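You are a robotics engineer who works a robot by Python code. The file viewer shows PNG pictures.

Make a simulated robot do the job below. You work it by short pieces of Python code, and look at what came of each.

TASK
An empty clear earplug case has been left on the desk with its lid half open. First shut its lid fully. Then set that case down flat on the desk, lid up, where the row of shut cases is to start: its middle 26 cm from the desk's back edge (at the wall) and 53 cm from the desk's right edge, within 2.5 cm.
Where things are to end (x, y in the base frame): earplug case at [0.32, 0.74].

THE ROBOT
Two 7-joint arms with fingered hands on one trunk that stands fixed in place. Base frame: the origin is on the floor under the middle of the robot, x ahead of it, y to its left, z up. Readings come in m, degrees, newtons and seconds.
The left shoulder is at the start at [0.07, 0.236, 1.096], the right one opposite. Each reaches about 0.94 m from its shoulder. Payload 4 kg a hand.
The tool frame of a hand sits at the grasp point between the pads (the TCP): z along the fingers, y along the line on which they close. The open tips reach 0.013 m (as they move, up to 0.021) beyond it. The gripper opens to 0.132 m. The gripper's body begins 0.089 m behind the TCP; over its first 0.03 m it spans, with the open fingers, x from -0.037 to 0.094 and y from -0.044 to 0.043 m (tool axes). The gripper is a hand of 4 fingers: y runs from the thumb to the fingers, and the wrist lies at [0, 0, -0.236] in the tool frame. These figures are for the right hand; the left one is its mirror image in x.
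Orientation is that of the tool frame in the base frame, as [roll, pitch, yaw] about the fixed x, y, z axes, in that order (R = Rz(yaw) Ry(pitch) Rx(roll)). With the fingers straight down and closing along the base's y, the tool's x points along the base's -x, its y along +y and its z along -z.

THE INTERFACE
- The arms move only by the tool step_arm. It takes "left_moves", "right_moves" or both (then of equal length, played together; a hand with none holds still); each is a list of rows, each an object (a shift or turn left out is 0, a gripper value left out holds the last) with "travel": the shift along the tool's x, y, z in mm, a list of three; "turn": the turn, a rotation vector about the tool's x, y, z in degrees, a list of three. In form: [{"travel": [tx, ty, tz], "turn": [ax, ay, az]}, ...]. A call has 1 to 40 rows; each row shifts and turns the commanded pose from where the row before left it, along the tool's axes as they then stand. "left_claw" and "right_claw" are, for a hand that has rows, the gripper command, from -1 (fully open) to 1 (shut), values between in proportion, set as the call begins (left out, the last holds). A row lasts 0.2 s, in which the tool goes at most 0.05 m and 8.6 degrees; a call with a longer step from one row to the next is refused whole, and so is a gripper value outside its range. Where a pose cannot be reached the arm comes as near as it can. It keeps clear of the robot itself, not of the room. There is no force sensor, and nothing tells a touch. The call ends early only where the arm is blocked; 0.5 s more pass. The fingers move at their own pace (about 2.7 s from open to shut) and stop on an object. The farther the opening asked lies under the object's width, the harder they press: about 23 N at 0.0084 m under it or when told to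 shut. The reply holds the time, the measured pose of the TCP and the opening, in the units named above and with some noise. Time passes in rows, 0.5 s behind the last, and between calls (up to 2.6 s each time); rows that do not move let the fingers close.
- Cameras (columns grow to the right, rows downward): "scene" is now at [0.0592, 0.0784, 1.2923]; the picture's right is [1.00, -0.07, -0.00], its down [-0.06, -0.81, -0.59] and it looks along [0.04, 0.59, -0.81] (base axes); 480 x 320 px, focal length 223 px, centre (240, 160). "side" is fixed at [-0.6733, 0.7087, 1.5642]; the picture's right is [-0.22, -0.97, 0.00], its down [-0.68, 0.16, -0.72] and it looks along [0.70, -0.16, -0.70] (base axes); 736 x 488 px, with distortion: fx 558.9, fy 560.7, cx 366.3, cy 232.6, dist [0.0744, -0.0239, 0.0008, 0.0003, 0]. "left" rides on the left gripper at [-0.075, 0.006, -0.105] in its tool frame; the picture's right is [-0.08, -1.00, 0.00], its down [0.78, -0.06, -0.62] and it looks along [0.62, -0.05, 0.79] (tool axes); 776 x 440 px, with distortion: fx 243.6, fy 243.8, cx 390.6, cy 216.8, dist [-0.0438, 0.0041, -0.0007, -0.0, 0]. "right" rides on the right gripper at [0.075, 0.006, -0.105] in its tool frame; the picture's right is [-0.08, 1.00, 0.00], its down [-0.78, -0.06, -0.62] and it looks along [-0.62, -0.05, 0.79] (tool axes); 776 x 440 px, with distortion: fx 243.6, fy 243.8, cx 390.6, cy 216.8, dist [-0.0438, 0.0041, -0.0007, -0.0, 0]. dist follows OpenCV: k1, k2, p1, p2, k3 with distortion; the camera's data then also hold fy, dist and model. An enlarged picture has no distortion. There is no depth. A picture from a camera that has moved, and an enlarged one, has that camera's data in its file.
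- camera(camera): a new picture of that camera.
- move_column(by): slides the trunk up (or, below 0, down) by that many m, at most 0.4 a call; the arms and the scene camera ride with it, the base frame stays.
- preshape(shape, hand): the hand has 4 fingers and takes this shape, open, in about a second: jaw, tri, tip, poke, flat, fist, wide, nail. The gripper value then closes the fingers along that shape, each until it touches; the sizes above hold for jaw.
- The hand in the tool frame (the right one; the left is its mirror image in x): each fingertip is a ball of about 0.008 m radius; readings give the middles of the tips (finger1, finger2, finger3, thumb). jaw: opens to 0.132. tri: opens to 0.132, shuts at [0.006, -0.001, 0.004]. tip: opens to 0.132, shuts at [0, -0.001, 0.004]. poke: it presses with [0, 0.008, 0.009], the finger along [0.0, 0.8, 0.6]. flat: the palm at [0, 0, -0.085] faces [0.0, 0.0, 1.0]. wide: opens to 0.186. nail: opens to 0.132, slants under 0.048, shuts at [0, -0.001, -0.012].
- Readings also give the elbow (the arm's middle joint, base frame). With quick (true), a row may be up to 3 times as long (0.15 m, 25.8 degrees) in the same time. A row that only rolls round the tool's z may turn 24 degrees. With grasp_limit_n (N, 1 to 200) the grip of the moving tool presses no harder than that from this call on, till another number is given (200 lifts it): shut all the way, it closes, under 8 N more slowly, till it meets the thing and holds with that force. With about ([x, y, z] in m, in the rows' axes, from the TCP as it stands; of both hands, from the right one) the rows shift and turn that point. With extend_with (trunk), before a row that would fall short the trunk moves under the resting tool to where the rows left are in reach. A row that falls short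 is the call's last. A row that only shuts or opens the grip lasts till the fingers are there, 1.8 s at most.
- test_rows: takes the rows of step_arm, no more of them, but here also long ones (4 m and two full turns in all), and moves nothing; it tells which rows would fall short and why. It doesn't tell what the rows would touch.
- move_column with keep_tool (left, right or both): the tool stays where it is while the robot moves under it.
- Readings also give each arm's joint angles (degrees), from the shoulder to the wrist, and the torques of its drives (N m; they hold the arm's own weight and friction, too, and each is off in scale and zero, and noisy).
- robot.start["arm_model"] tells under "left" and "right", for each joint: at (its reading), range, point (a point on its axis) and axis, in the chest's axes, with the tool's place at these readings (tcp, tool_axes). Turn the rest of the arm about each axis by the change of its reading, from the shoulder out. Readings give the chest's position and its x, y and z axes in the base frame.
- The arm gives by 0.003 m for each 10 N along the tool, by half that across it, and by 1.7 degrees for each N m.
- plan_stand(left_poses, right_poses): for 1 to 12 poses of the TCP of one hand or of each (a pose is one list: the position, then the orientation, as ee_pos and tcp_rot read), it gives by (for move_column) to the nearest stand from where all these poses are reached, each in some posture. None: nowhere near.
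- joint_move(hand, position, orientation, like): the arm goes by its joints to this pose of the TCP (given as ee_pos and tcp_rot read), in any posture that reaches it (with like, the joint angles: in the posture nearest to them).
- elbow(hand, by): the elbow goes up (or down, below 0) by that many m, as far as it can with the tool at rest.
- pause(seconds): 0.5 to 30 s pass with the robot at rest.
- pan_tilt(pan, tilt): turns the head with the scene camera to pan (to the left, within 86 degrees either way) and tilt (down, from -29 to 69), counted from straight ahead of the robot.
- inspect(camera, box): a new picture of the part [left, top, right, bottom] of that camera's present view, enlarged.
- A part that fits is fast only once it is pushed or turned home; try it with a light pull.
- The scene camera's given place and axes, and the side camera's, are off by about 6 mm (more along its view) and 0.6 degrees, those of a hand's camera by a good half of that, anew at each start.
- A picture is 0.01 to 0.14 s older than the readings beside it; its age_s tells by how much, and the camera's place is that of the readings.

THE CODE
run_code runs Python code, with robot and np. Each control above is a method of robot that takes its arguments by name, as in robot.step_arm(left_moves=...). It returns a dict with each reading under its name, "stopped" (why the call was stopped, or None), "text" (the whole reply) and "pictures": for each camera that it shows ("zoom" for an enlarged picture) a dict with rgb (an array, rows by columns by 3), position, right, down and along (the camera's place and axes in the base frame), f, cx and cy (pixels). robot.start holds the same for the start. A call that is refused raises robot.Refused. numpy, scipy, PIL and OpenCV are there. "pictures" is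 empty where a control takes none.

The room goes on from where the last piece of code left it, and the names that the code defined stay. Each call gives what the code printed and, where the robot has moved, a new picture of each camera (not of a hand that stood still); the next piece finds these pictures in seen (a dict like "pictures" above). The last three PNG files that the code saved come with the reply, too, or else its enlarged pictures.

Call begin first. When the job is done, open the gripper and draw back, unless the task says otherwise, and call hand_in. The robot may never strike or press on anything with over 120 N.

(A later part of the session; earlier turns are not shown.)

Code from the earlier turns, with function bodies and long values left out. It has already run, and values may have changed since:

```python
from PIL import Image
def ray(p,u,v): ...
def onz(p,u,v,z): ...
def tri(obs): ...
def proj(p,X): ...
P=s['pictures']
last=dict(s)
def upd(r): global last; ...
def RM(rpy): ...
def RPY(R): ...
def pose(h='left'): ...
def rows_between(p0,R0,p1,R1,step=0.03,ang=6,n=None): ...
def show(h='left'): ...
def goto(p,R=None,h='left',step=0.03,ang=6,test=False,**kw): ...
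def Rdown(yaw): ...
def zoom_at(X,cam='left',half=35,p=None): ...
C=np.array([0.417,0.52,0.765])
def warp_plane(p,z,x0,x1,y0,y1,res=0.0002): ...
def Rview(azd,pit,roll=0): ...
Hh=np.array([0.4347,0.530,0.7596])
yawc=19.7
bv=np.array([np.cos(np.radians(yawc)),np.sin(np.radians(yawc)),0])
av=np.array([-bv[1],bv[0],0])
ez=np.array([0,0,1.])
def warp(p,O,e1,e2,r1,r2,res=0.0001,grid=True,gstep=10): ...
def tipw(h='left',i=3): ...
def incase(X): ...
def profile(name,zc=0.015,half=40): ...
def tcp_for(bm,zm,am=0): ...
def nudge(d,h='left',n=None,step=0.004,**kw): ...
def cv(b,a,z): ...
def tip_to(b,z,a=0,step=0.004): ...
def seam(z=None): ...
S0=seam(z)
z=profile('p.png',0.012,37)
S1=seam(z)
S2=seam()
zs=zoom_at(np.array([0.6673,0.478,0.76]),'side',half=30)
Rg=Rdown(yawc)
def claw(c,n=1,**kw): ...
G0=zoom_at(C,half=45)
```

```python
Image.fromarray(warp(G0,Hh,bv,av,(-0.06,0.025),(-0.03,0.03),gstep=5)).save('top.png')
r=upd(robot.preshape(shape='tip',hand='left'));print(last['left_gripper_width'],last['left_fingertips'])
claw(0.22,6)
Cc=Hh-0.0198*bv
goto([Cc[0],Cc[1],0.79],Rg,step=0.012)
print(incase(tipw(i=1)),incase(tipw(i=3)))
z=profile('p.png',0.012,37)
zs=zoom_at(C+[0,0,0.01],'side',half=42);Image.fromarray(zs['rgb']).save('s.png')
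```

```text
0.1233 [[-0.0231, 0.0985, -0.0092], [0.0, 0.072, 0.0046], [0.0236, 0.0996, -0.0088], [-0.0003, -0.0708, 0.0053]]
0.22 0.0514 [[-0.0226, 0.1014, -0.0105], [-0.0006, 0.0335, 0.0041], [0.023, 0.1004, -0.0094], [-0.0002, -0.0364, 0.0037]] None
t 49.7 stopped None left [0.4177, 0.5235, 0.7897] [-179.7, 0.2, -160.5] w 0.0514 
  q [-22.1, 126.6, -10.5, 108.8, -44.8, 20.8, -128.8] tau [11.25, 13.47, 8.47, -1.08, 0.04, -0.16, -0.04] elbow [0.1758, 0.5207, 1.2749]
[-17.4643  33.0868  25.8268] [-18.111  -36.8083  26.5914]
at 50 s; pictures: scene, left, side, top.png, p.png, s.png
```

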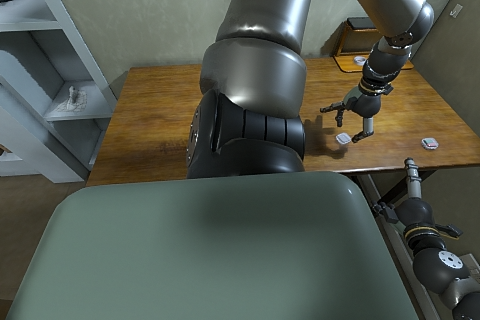

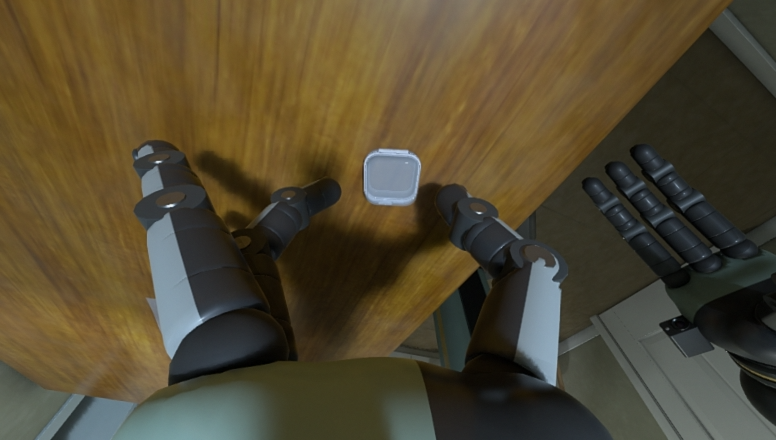

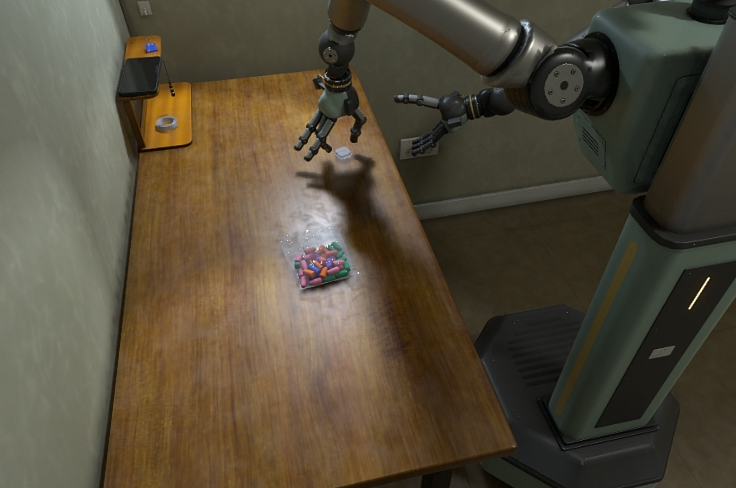

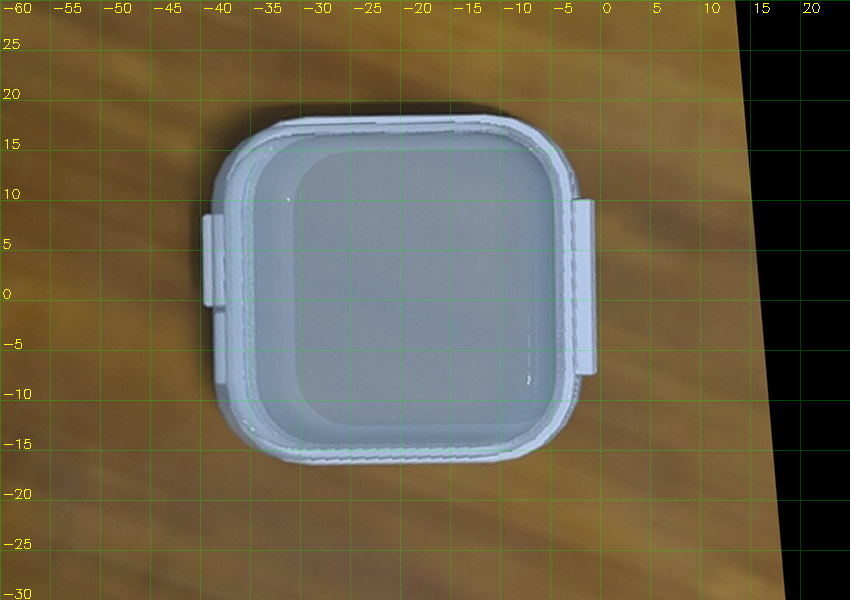

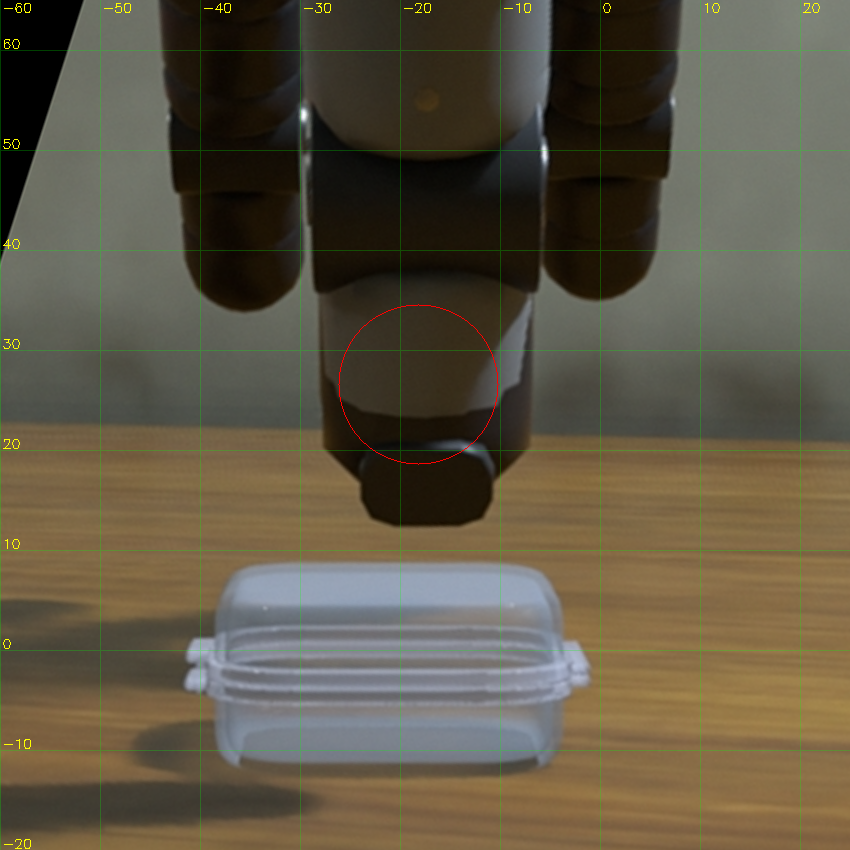

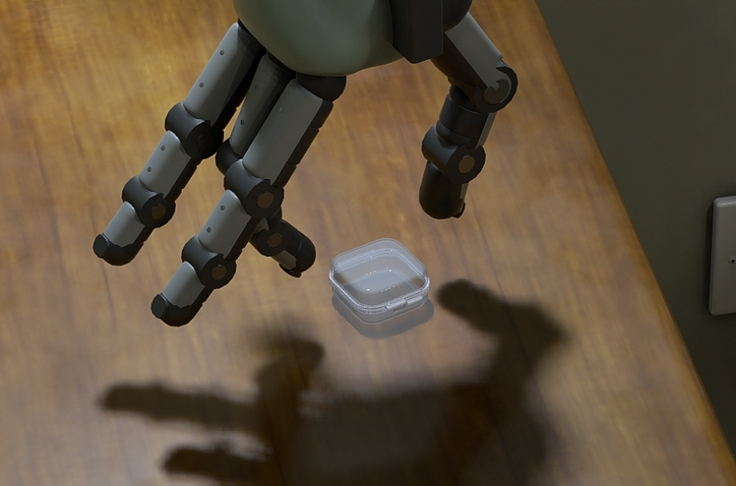

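```python
nudge(cv(-2.7,2.2,-10),n=4);print(incase(tipw(i=1)),incase(tipw(i=3)))
nudge(cv(0,0,-12),n=5);print(incase(tipw(i=1)),incase(tipw(i=3)),last['left_joint torques'])
z=profile('p.png',0.008,37)
zs=zoom_at(C,'side',half=36);Image.fromarray(zs['rgb']).save('s.png')
zl=zoom_at(C,'left',half=60);Image.fromarray(zl['rgb']).save('l.png')
```

```text
[-20.1798  37.4802  16.1279] [-20.9498 -32.4137  16.8917]
[-21.2385  36.0483   3.6257] [-22.0058 -33.8455   4.391 ] [10.51, 13.25, 8.7, -1.26, 0.09, 0.06, -0.06]
at 52 s; pictures: scene, left, side, p.png, s.png, l.png
```

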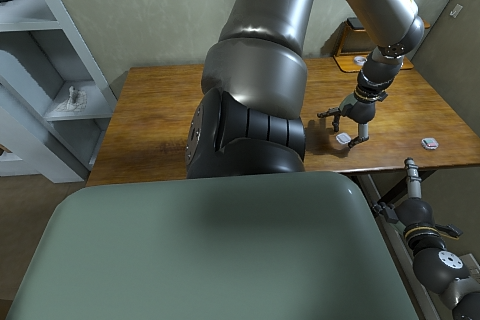

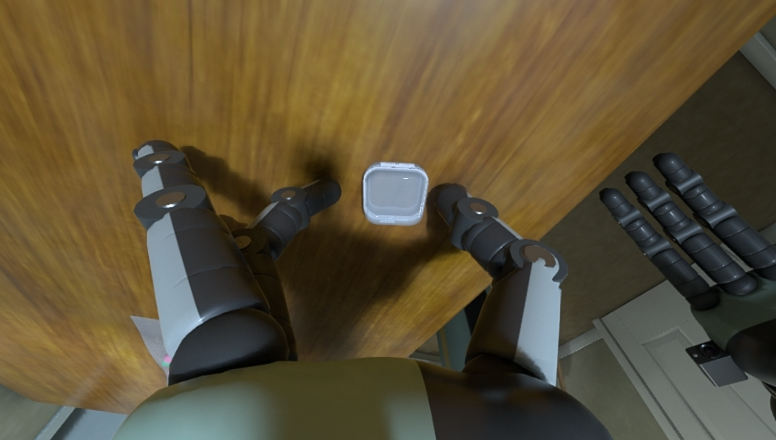

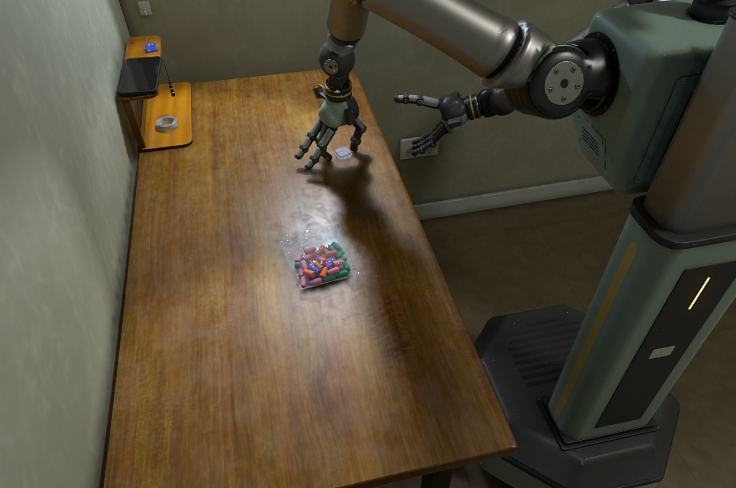

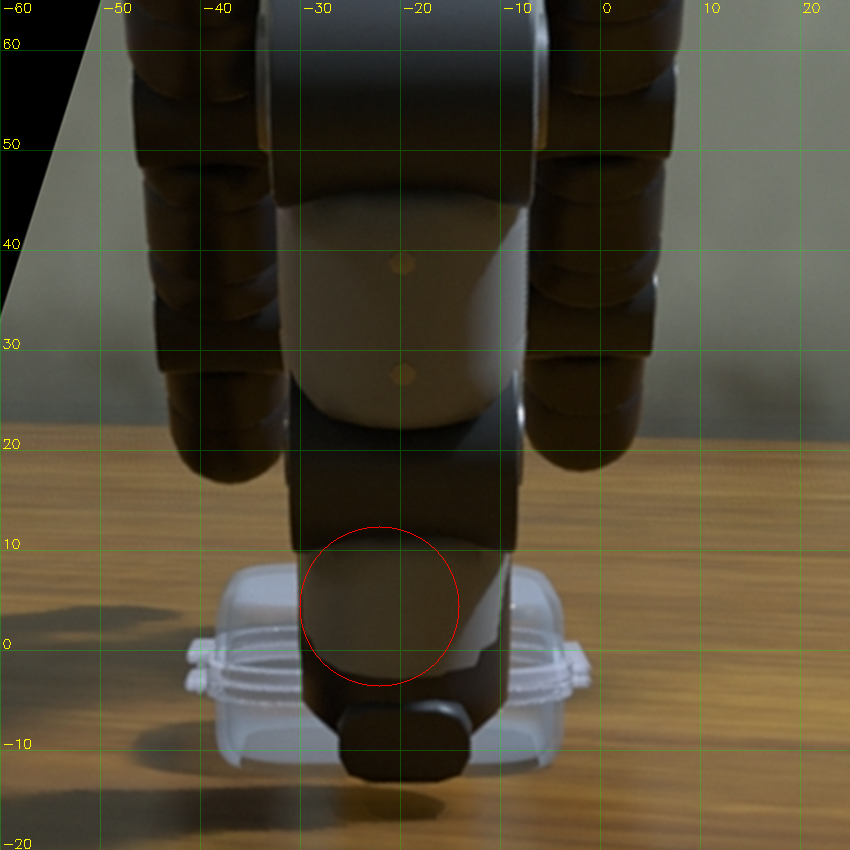

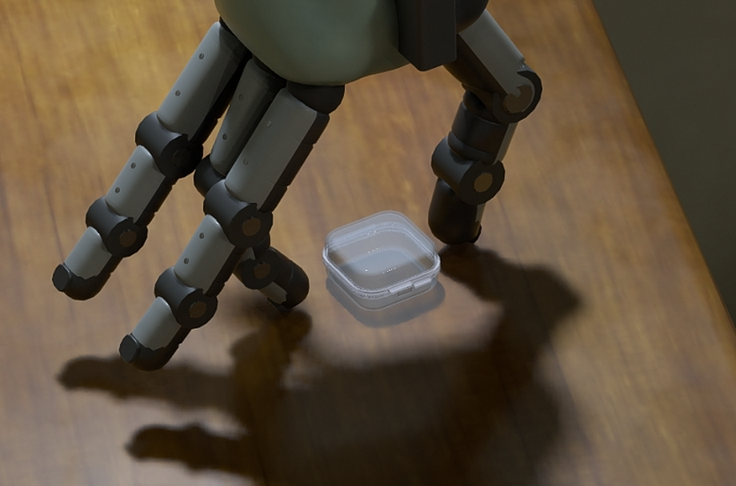

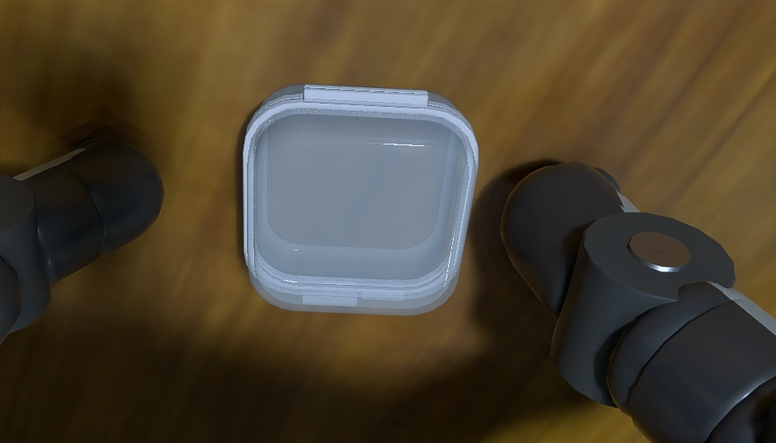

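```python
nudge(cv(-1,-3.3,-0.8),n=3);print(incase(tipw(i=1)),incase(tipw(i=3)),last['left_joint torques'])
claw(1,1,grasp_limit_n=5);claw(1,4)
z=profile('p.png',0.008,37)
zs=zoom_at(C,'side',half=36);Image.fromarray(zs['rgb']).save('s.png')
zl=zoom_at(C,'left',half=60);Image.fromarray(zl['rgb']).save('l.png')
show()
```

```text
[-21.4575  33.1748   1.9268] [-22.3481 -36.7176   2.6914] [10.68, 13.26, 8.68, -1.0, 0.03, -0.12, 0.0]
1 0.0311 [[-0.0237, 0.092, -0.0036], [0.0005, 0.0228, 0.0051], [0.0231, 0.0933, -0.0039], [-0.0001, -0.0271, 0.004]] None
1 0.031 [[-0.0231, 0.0836, 0.0007], [0.0005, 0.0228, 0.0051], [0.0234, 0.0828, 0.0016], [-0.0001, -0.0271, 0.004]] None
t 55.6 stopped None left [0.4138, 0.5222, 0.7659] [-179.7, 0.2, -160.7] w 0.031 
  q [-25.5, 125.1, -9.7, 108.8, -43.3, 18.1, -128.5] tau [10.74, 13.13, 8.4, -1.21, 0.01, -0.11, -0.01] elbow [0.1804, 0.5237, 1.2612]
at 56 s; pictures: scene, left, side, p.png, s.png, l.png
```

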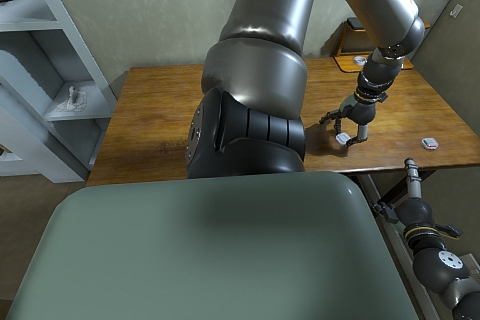

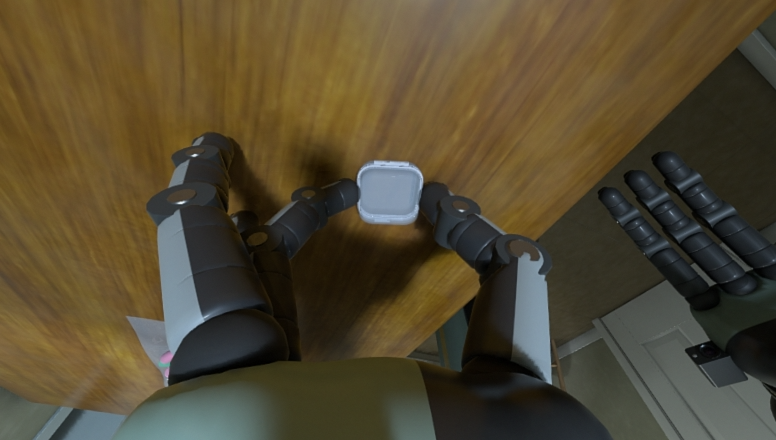

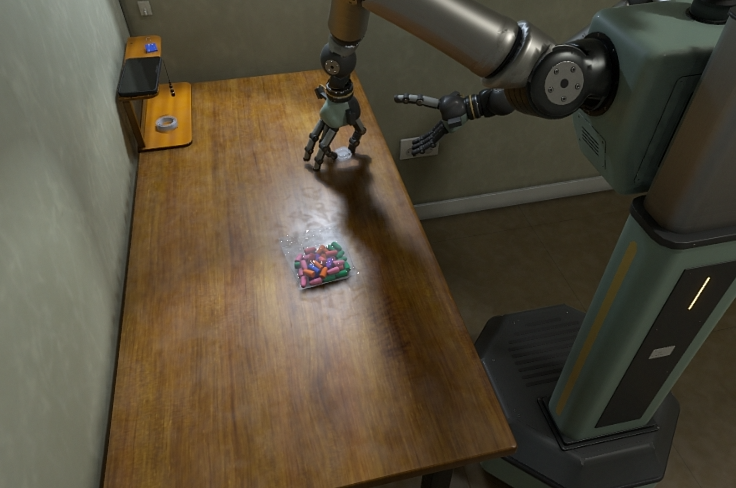

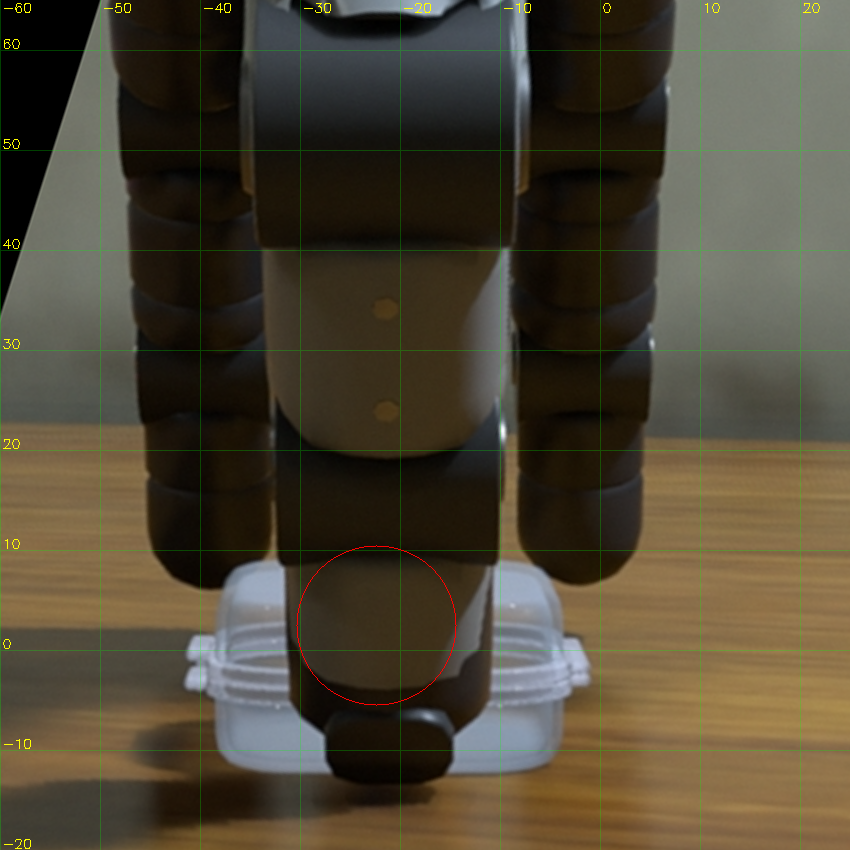

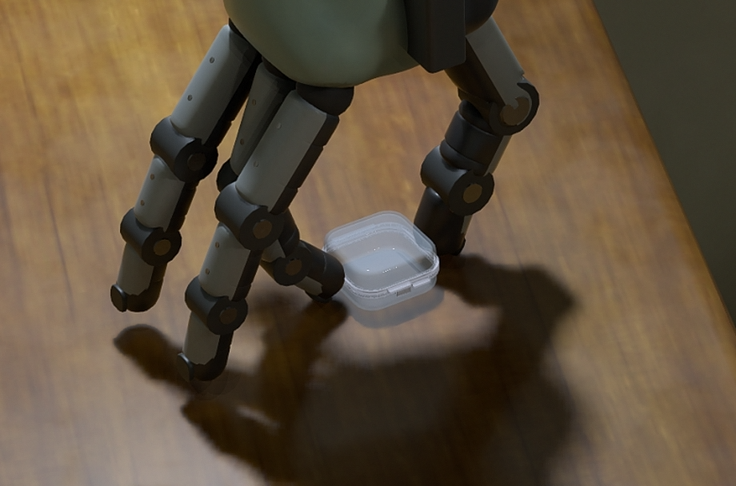

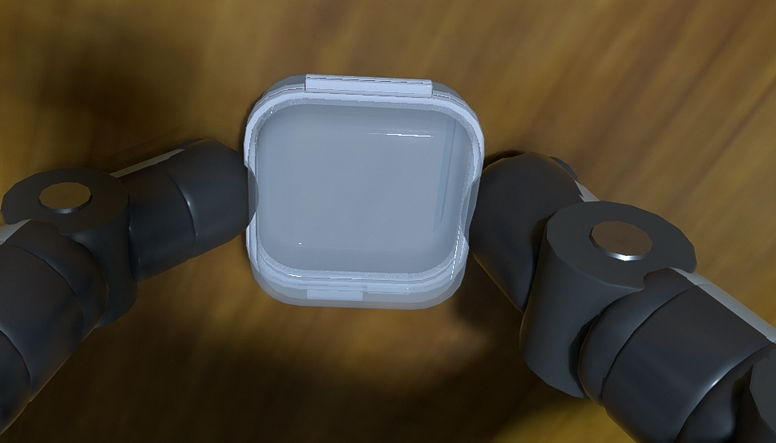

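```python
zgrasp=last['left_ee_pos'][2]
nudge(cv(0,0,25),n=7);show();print(last['left_fingertips'])
upd(robot.pause(seconds=1.0));print(last['left_gripper_width'],last['left_fingertips'])
z=profile('p.png',0.02,37)
zs=zoom_at(C+[0,0,0.02],'side',half=36);Image.fromarray(zs['rgb']).save('s.png')
zl=zoom_at(C+[0,0,0.025],'left',half=60);Image.fromarray(zl['rgb']).save('l.png')
```

```text
t 57.5 stopped None left [0.4147, 0.5218, 0.7928] [-179.7, 0.2, -160.7] w 0.031 
  q [-21.2, 126.7, -10.8, 109.8, -45.1, 20.7, -128.4] tau [10.62, 14.13, 8.39, -1.27, -0.01, -0.13, 0.01] elbow [0.1725, 0.519, 1.276]
[[-0.0231, 0.0836, 0.0007], [0.0005, 0.0228, 0.0051], [0.0234, 0.0828, 0.0016], [-0.0001, -0.0271, 0.004]]
0.031 [[-0.0231, 0.0836, 0.0007], [0.0005, 0.0228, 0.0051], [0.0234, 0.0828, 0.0016], [-0.0001, -0.0271, 0.004]]
at 58 s; pictures: scene, left, side, p.png, s.png, l.png
```

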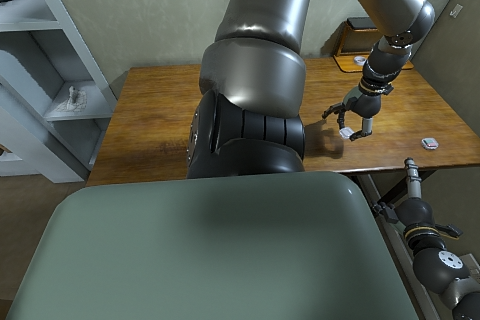

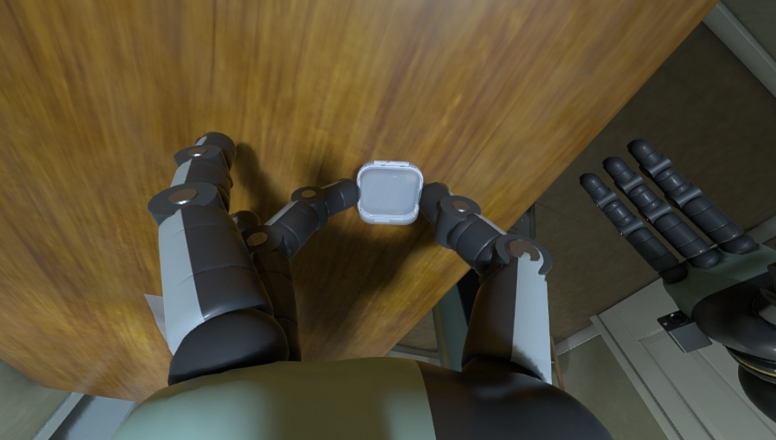

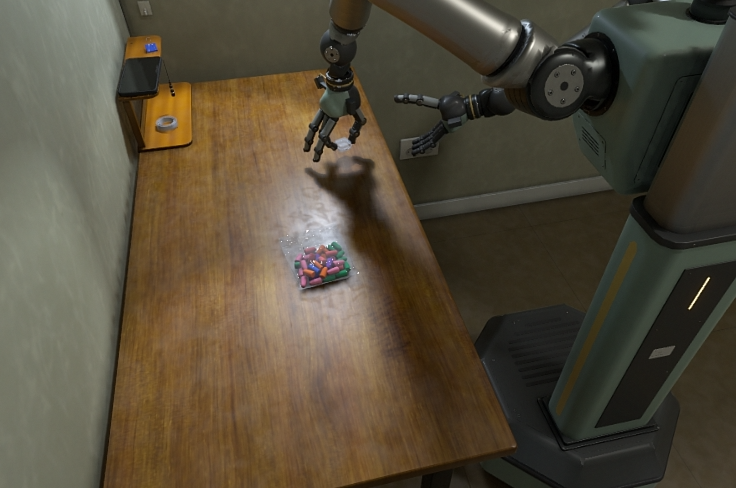

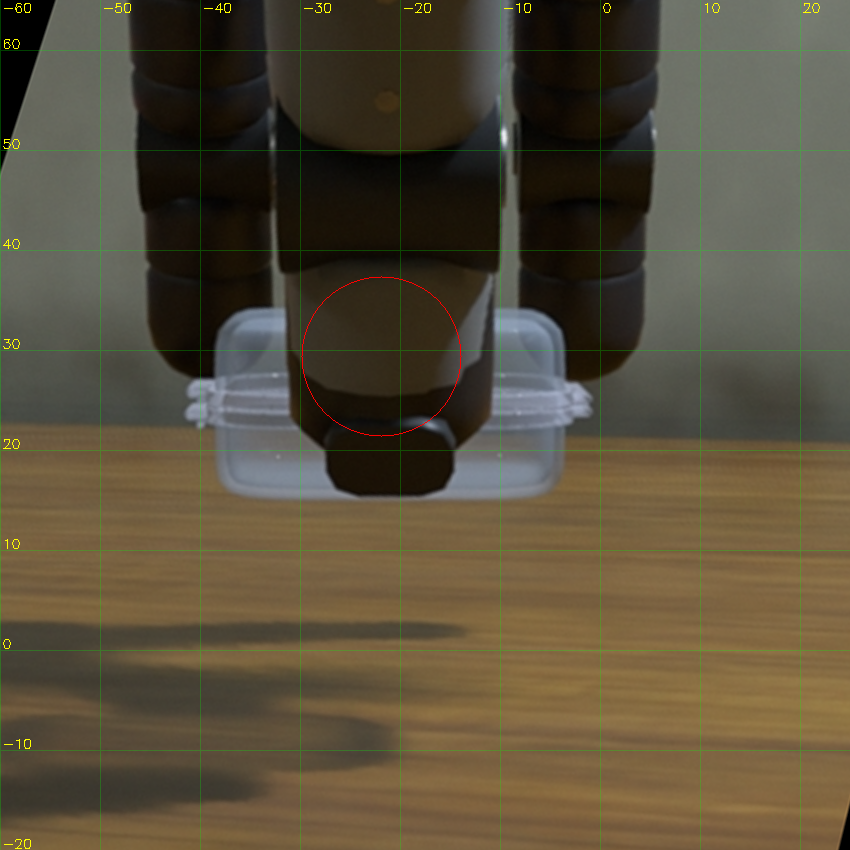

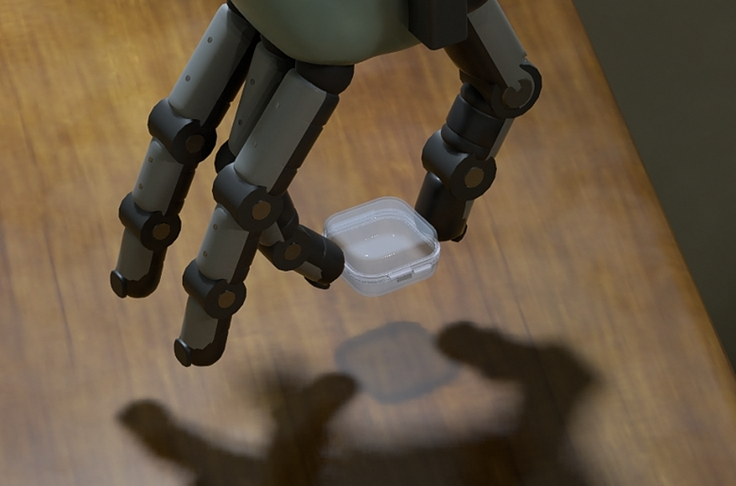

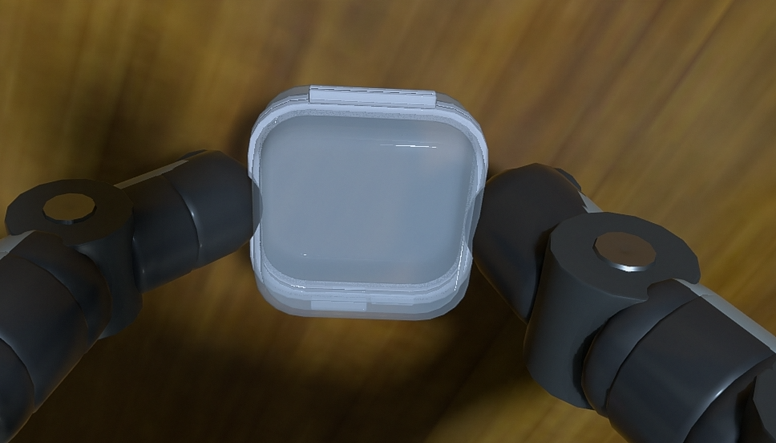

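```python
Rt=Rdown(90)
t=goto([0.32,0.74,0.80],Rt,test=True,step=0.012,ang=4)
if 'every row is in reach' in t['text']:
    nudge(cv(0,0,10),n=2)
    goto([0.32,0.74,0.80],Rt,step=0.012,ang=4)
    print(last['left_fingertips'])
    T=np.array([0.32,0.74,0.757])
    zs=zoom_at(T+[0,0,0.02],'side',half=40);Image.fromarray(zs['rgb']).save('s.png')
    zl=zoom_at(np.array(last['left_ee_pos']),'left',half=60);Image.fromarray(zl['rgb']).save('l.png')
```

```text
every row is in reach
left fingertips at the last pose, as now bent (base frame): [[0.235, 0.762, 0.799], [0.295, 0.739, 0.795], [0.236, 0.716, 0.799], [0.344, 0.74, 0.796]]
t 63.8 stopped None left [0.3193, 0.7396, 0.7999] [-179.9, 0.3, -89.7] w 0.0306 
  q [-4.9, 115.3, -34.2, 79.8, -54.5, 31.0, -96.4] tau [7.03, 20.84, 8.17, -1.99, -0.04, 0.01, -0.06] elbow [0.1081, 0.5585, 1.2289]
[[-0.0231, 0.0836, 0.0007], [0.0005, 0.0228, 0.0051], [0.0234, 0.0828, 0.0016], [-0.0001, -0.0271, 0.004]]
at 64 s; pictures: scene, left, side, s.png, l.png
```

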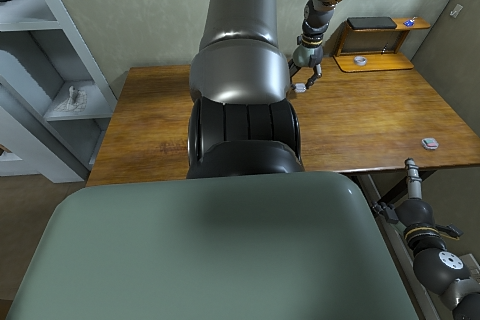

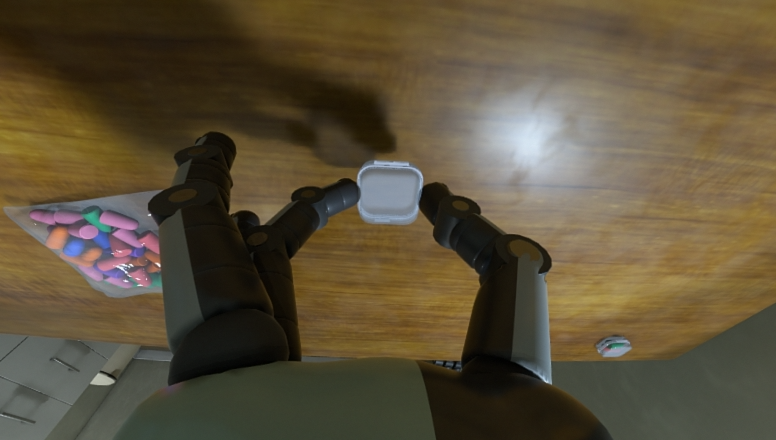

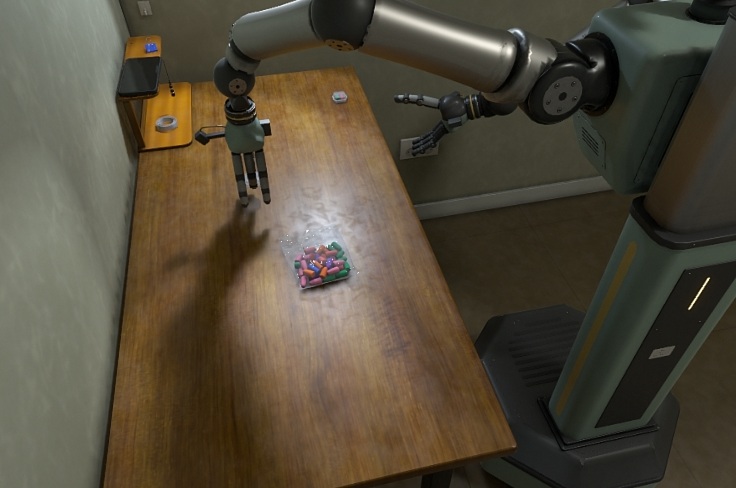

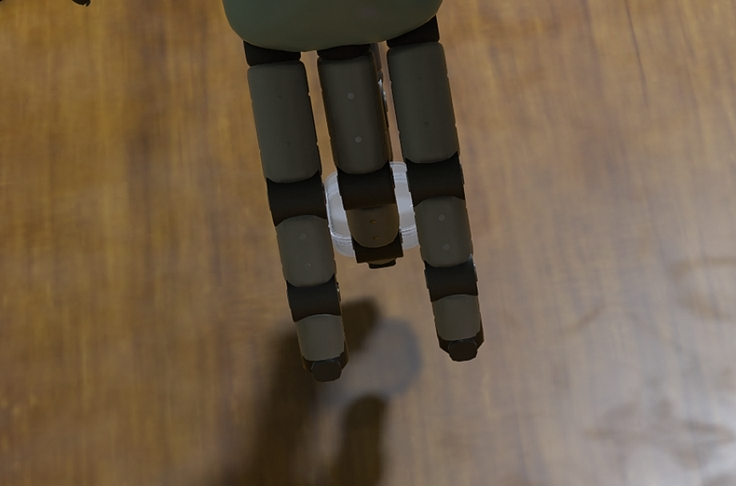

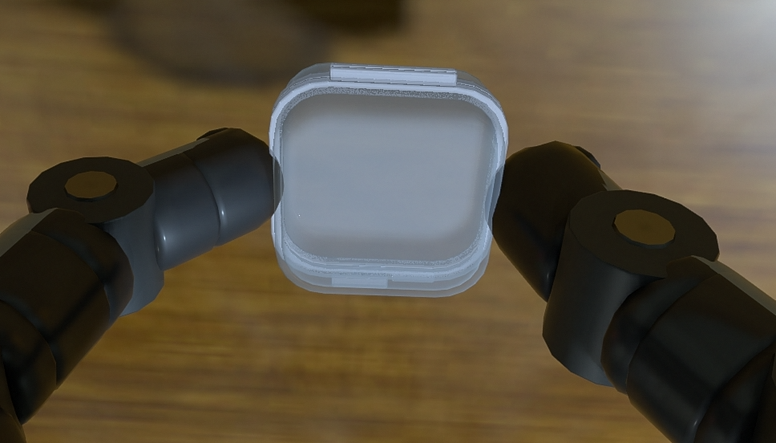

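```python
p,_=pose();nudge([0.319-p[0],0.74-p[1],0.769-p[2]],n=8);show()
ex=np.array([1.,0,0]);ey=np.array([0,1.,0])
def prof2():
    z=zoom_at(T,'right',half=37)
    return warp(z,np.array([0.32,0.74,0.75]),ex,ez,(-0.06,0.05),(-0.015,0.035),res=0.000125)
Q0=prof2();Image.fromarray(Q0).save('p.png')
zc=zoom_at(T,'scene',half=26);Image.fromarray(zc['rgb']).save('c.png')
zl=zoom_at(np.array(last['left_ee_pos']),'left',half=60);Image.fromarray(zl['rgb']).save('l.png')
```

```text
t 65.7 stopped None left [0.3197, 0.7405, 0.7687] [-179.9, 0.3, -89.7] w 0.0306 
  q [-7.1, 111.9, -32.6, 78.5, -53.9, 28.4, -96.8] tau [7.16, 20.93, 8.1, -1.56, 0.07, -0.11, -0.01] elbow [0.1105, 0.5634, 1.2057]
at 66 s; pictures: scene, left, side, p.png, c.png, l.png
```

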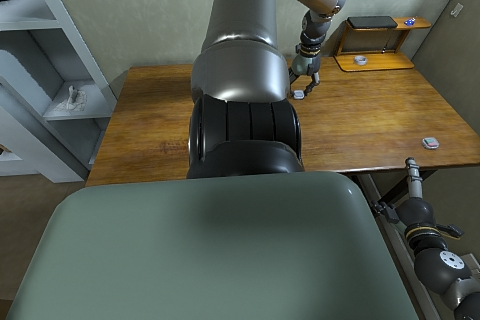

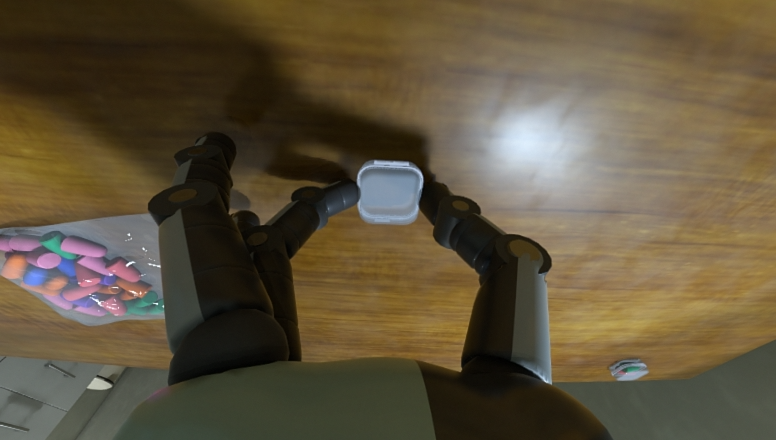

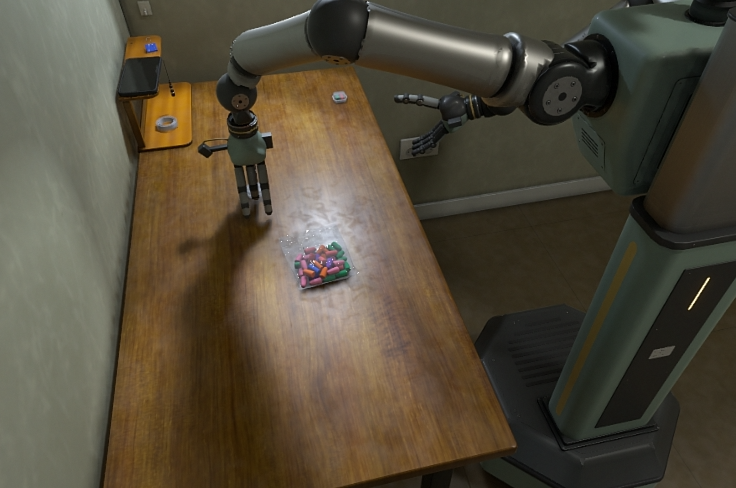

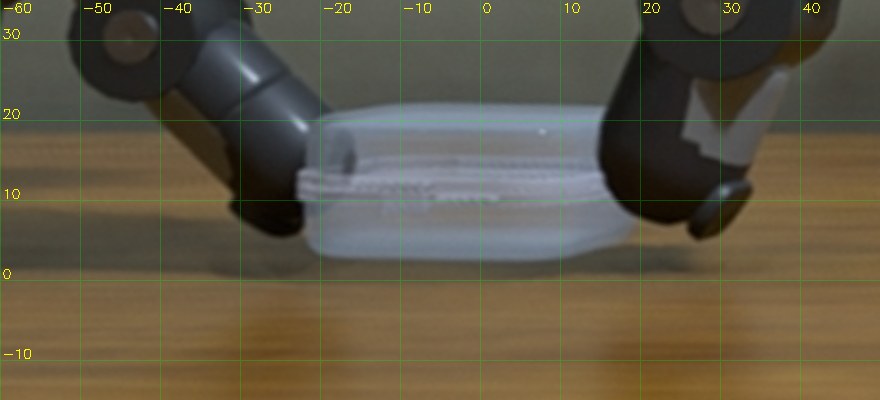

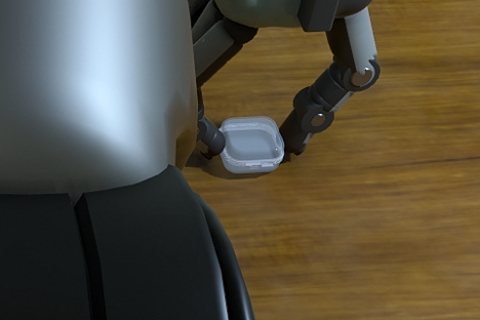

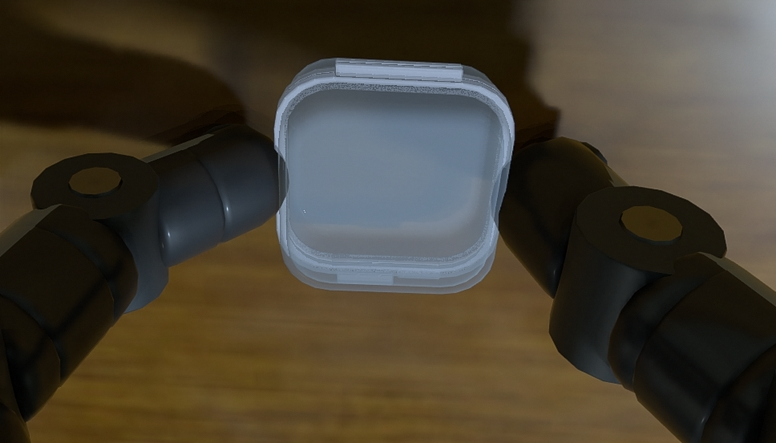

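```python
nudge([0,0,-0.0033],n=4);show()
Q1=prof2();Image.fromarray(np.vstack([Q0,Q1])).save('p.png')
```

```text
t 66.8 stopped None left [0.3198, 0.7385, 0.7653] [-179.9, 0.3, -89.7] w 0.0306 
  q [-7.1, 111.6, -32.7, 78.7, -53.6, 28.0, -96.6] tau [6.56, 20.3, 7.85, -1.4, 0.25, 0.01, -0.06] elbow [0.1098, 0.5648, 1.2054]
at 67 s; pictures: scene, left, side, p.png
```

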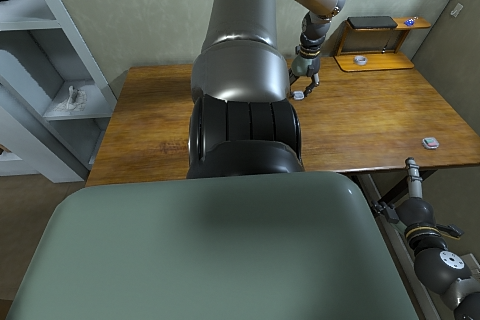

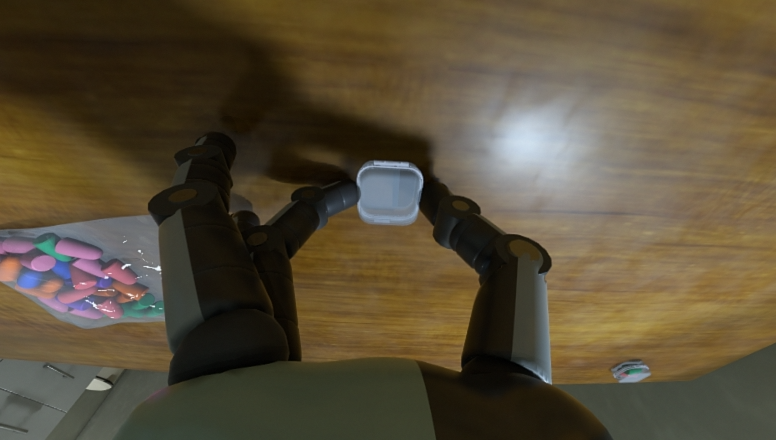

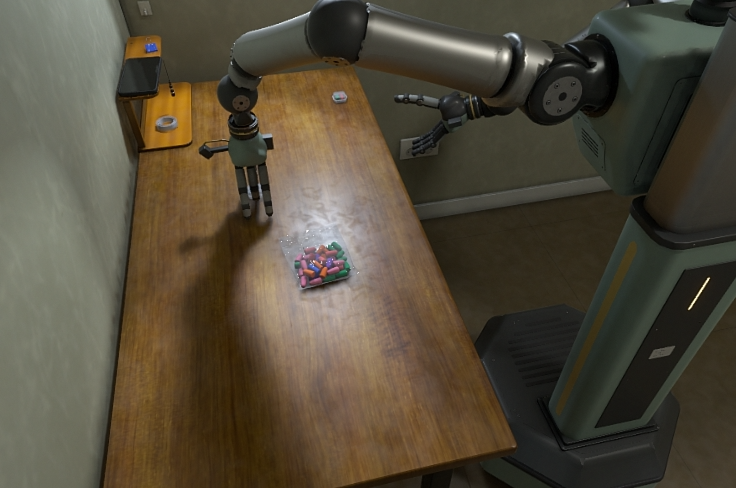

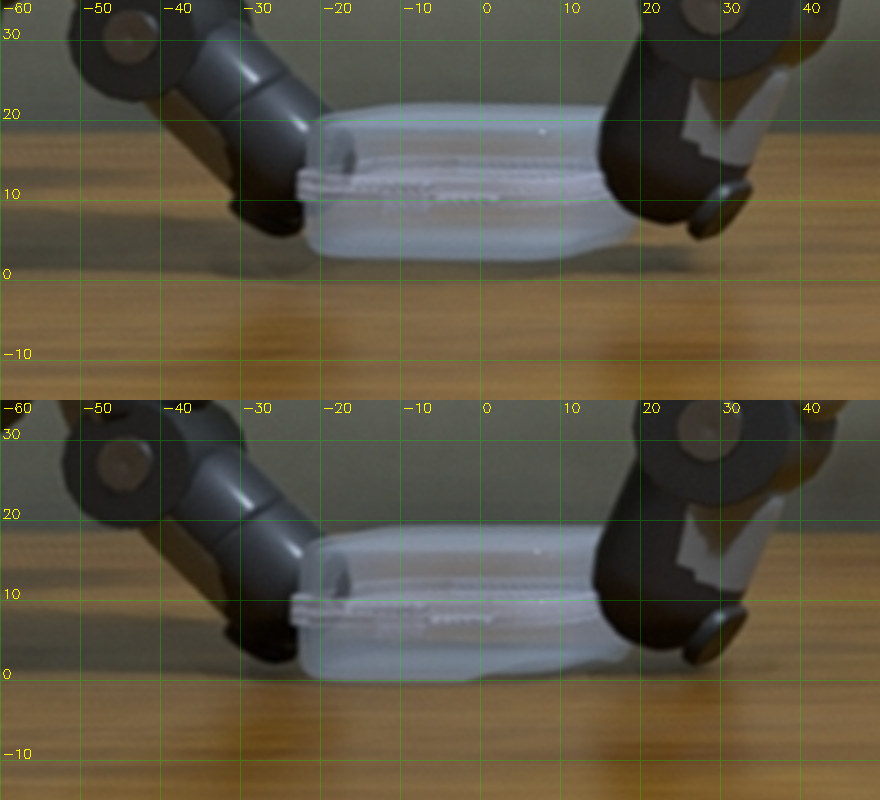

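```python
claw(0.15,1);claw(0.15,3)
assert last['left_gripper_width']>0.045
nudge([0,0,0.024],n=5);nudge([0,0,0.08],n=5);show()
Q2=prof2();Image.fromarray(np.vstack([Q1,Q2])).save('p.png')
F1=zoom_at(T,'left',half=40);Image.fromarray(warp(F1,np.array([0.32,0.74,0.7585]),ex,ey,(-0.04,0.04),(-0.035,0.035))).save('top.png')
zs=zoom_at(T,'side',half=40);Image.fromarray(zs['rgb']).save('s.png')
```

```text
0.15 0.0562 [[-0.0226, 0.1021, -0.0121], [0.0003, 0.036, 0.0048], [0.023, 0.1022, -0.012], [0.0001, -0.0378, 0.0039]] None
0.15 0.0562 [[-0.0226, 0.1021, -0.0121], [0.0003, 0.036, 0.0048], [0.023, 0.1022, -0.012], [0.0001, -0.0378, 0.0039]] None
t 71.8 stopped None left [0.3188, 0.739, 0.8683] [-179.9, 0.3, -89.7] w 0.0562 
  q [-2.4, 122.1, -33.8, 79.6, -59.2, 37.3, -98.6] tau [6.38, 20.02, 8.88, -2.5, -0.05, 0.02, -0.09] elbow [0.1022, 0.5398, 1.2629]
at 72 s; pictures: scene, left, side, p.png, top.png, s.png
```

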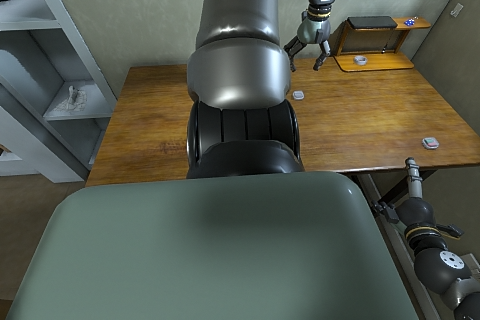

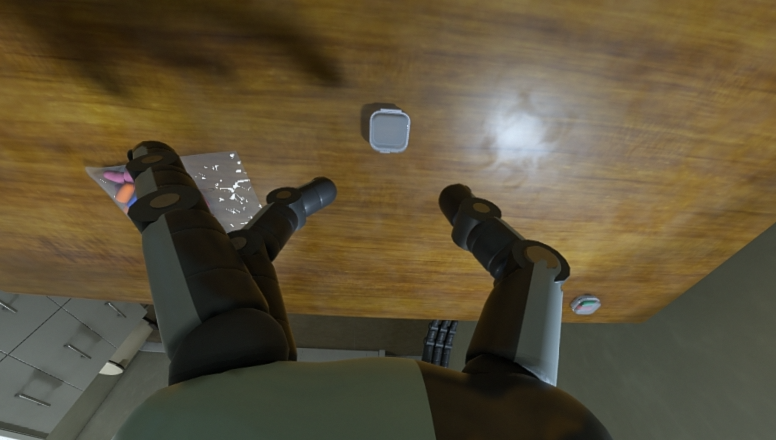

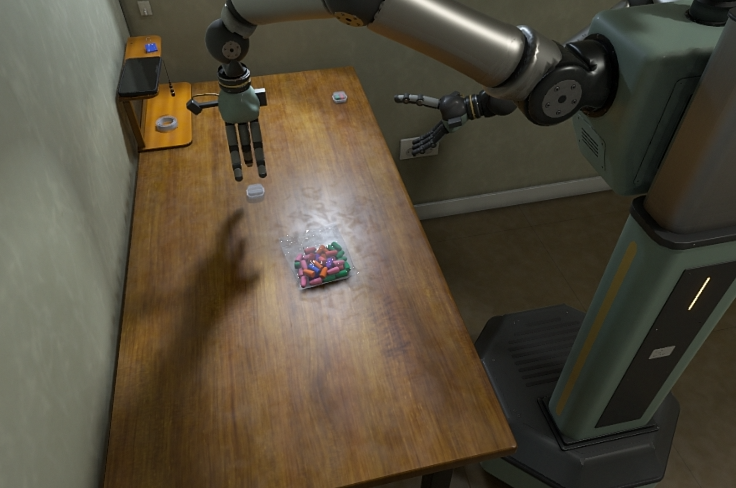

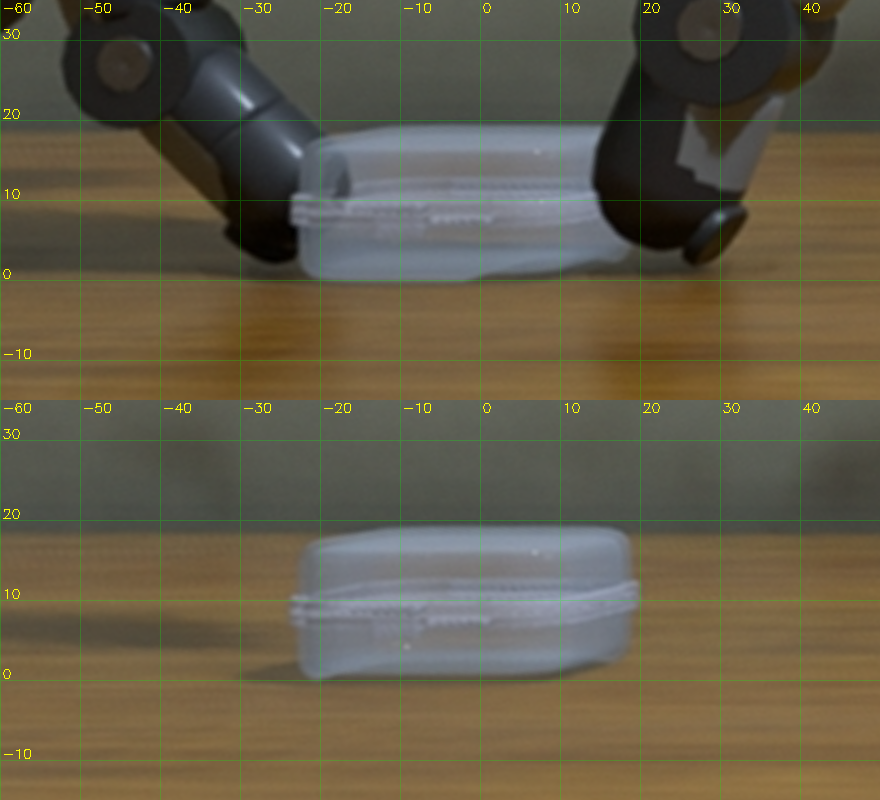

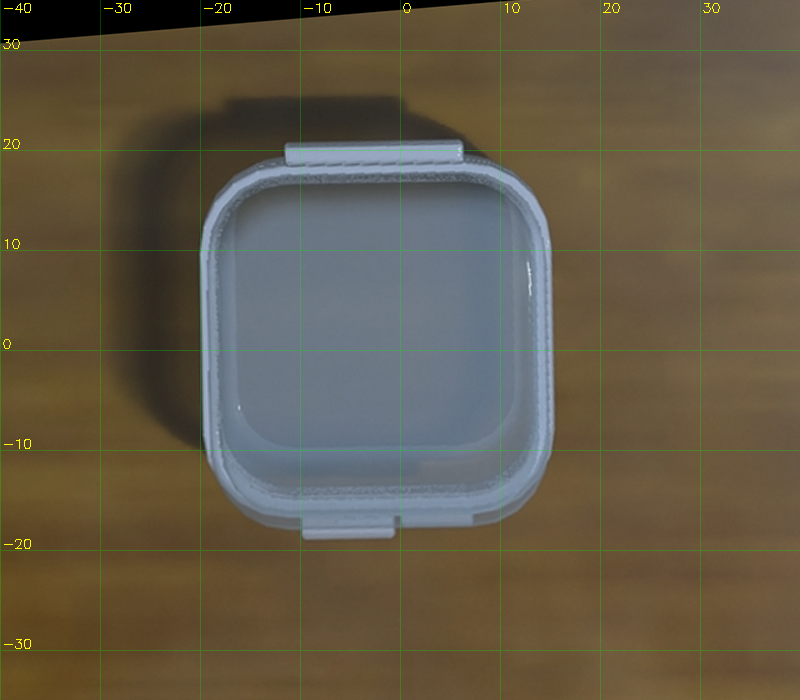

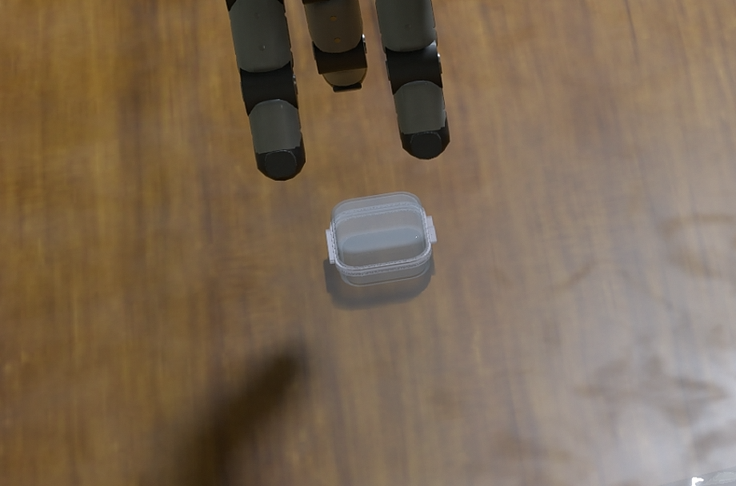

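```python
goto([0.36,0.55,0.97],Rdown(70),step=0.025)
upd(robot.preshape(shape='jaw',hand='left'));claw(-1,1)
goto([0.38,0.42,1.01],Rdown(30),step=0.025)
goto([0.50,0.20,0.86],Rview(72,35),h='right',step=0.025)
upd(robot.pause(seconds=2))
zs=zoom_at(T,'side',half=30);zc=zoom_at(T,'scene',half=24)
Image.fromarray(zs['rgb']).save('s.png');Image.fromarray(zc['rgb']).save('c.png')
now=robot.camera(camera='side')['pictures']['side']
Image.fromarray(np.hstack([P['side']['rgb'][:320,100:440],now['rgb'][:320,100:440]])).resize((1360,640)).save('cmp.png')
```

```text
t 74.1 stopped None left [0.3606, 0.5481, 0.9717] [179.6, -0.1, -110.2] w 0.0562 
  q [7.1, 135.4, -16.8, 109.5, -66.2, 39.4, -91.8] tau [6.44, 13.77, 8.75, -2.71, 0.02, 0.08, -0.05] elbow [0.0692, 0.4884, 1.3396]
-1 0.1316 [[-0.0228, 0.0754, 0.0051], [-0.0005, 0.0743, 0.0052], [0.0231, 0.0746, 0.0049], [0.0007, -0.0753, 0.0042]] None
t 77.2 stopped None left [0.3808, 0.4213, 1.009] [179.7, 0.1, -150.1] w 0.1317 
  q [4.7, 137.7, 4.1, 120.8, -68.1, 44.0, -110.5] tau [7.64, 10.27, 8.04, -3.31, 0.06, 0.02, -0.06] elbow [0.0785, 0.4695, 1.3565]
t 79.0 stopped None right [0.5001, 0.2006, 0.8596] [-125.1, -0.2, -17.7] w 0.132 
  q [109.4, 12.4, -123.1, 110.1, -5.9, -13.2, -70.0] tau [14.54, 1.15, 7.81, -2.47, 1.11, -0.39, -0.09] elbow [0.4028, -0.285, 1.1936]
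at 81 s; pictures: scene, right, left, side, s.png, c.png, cmp.png
```

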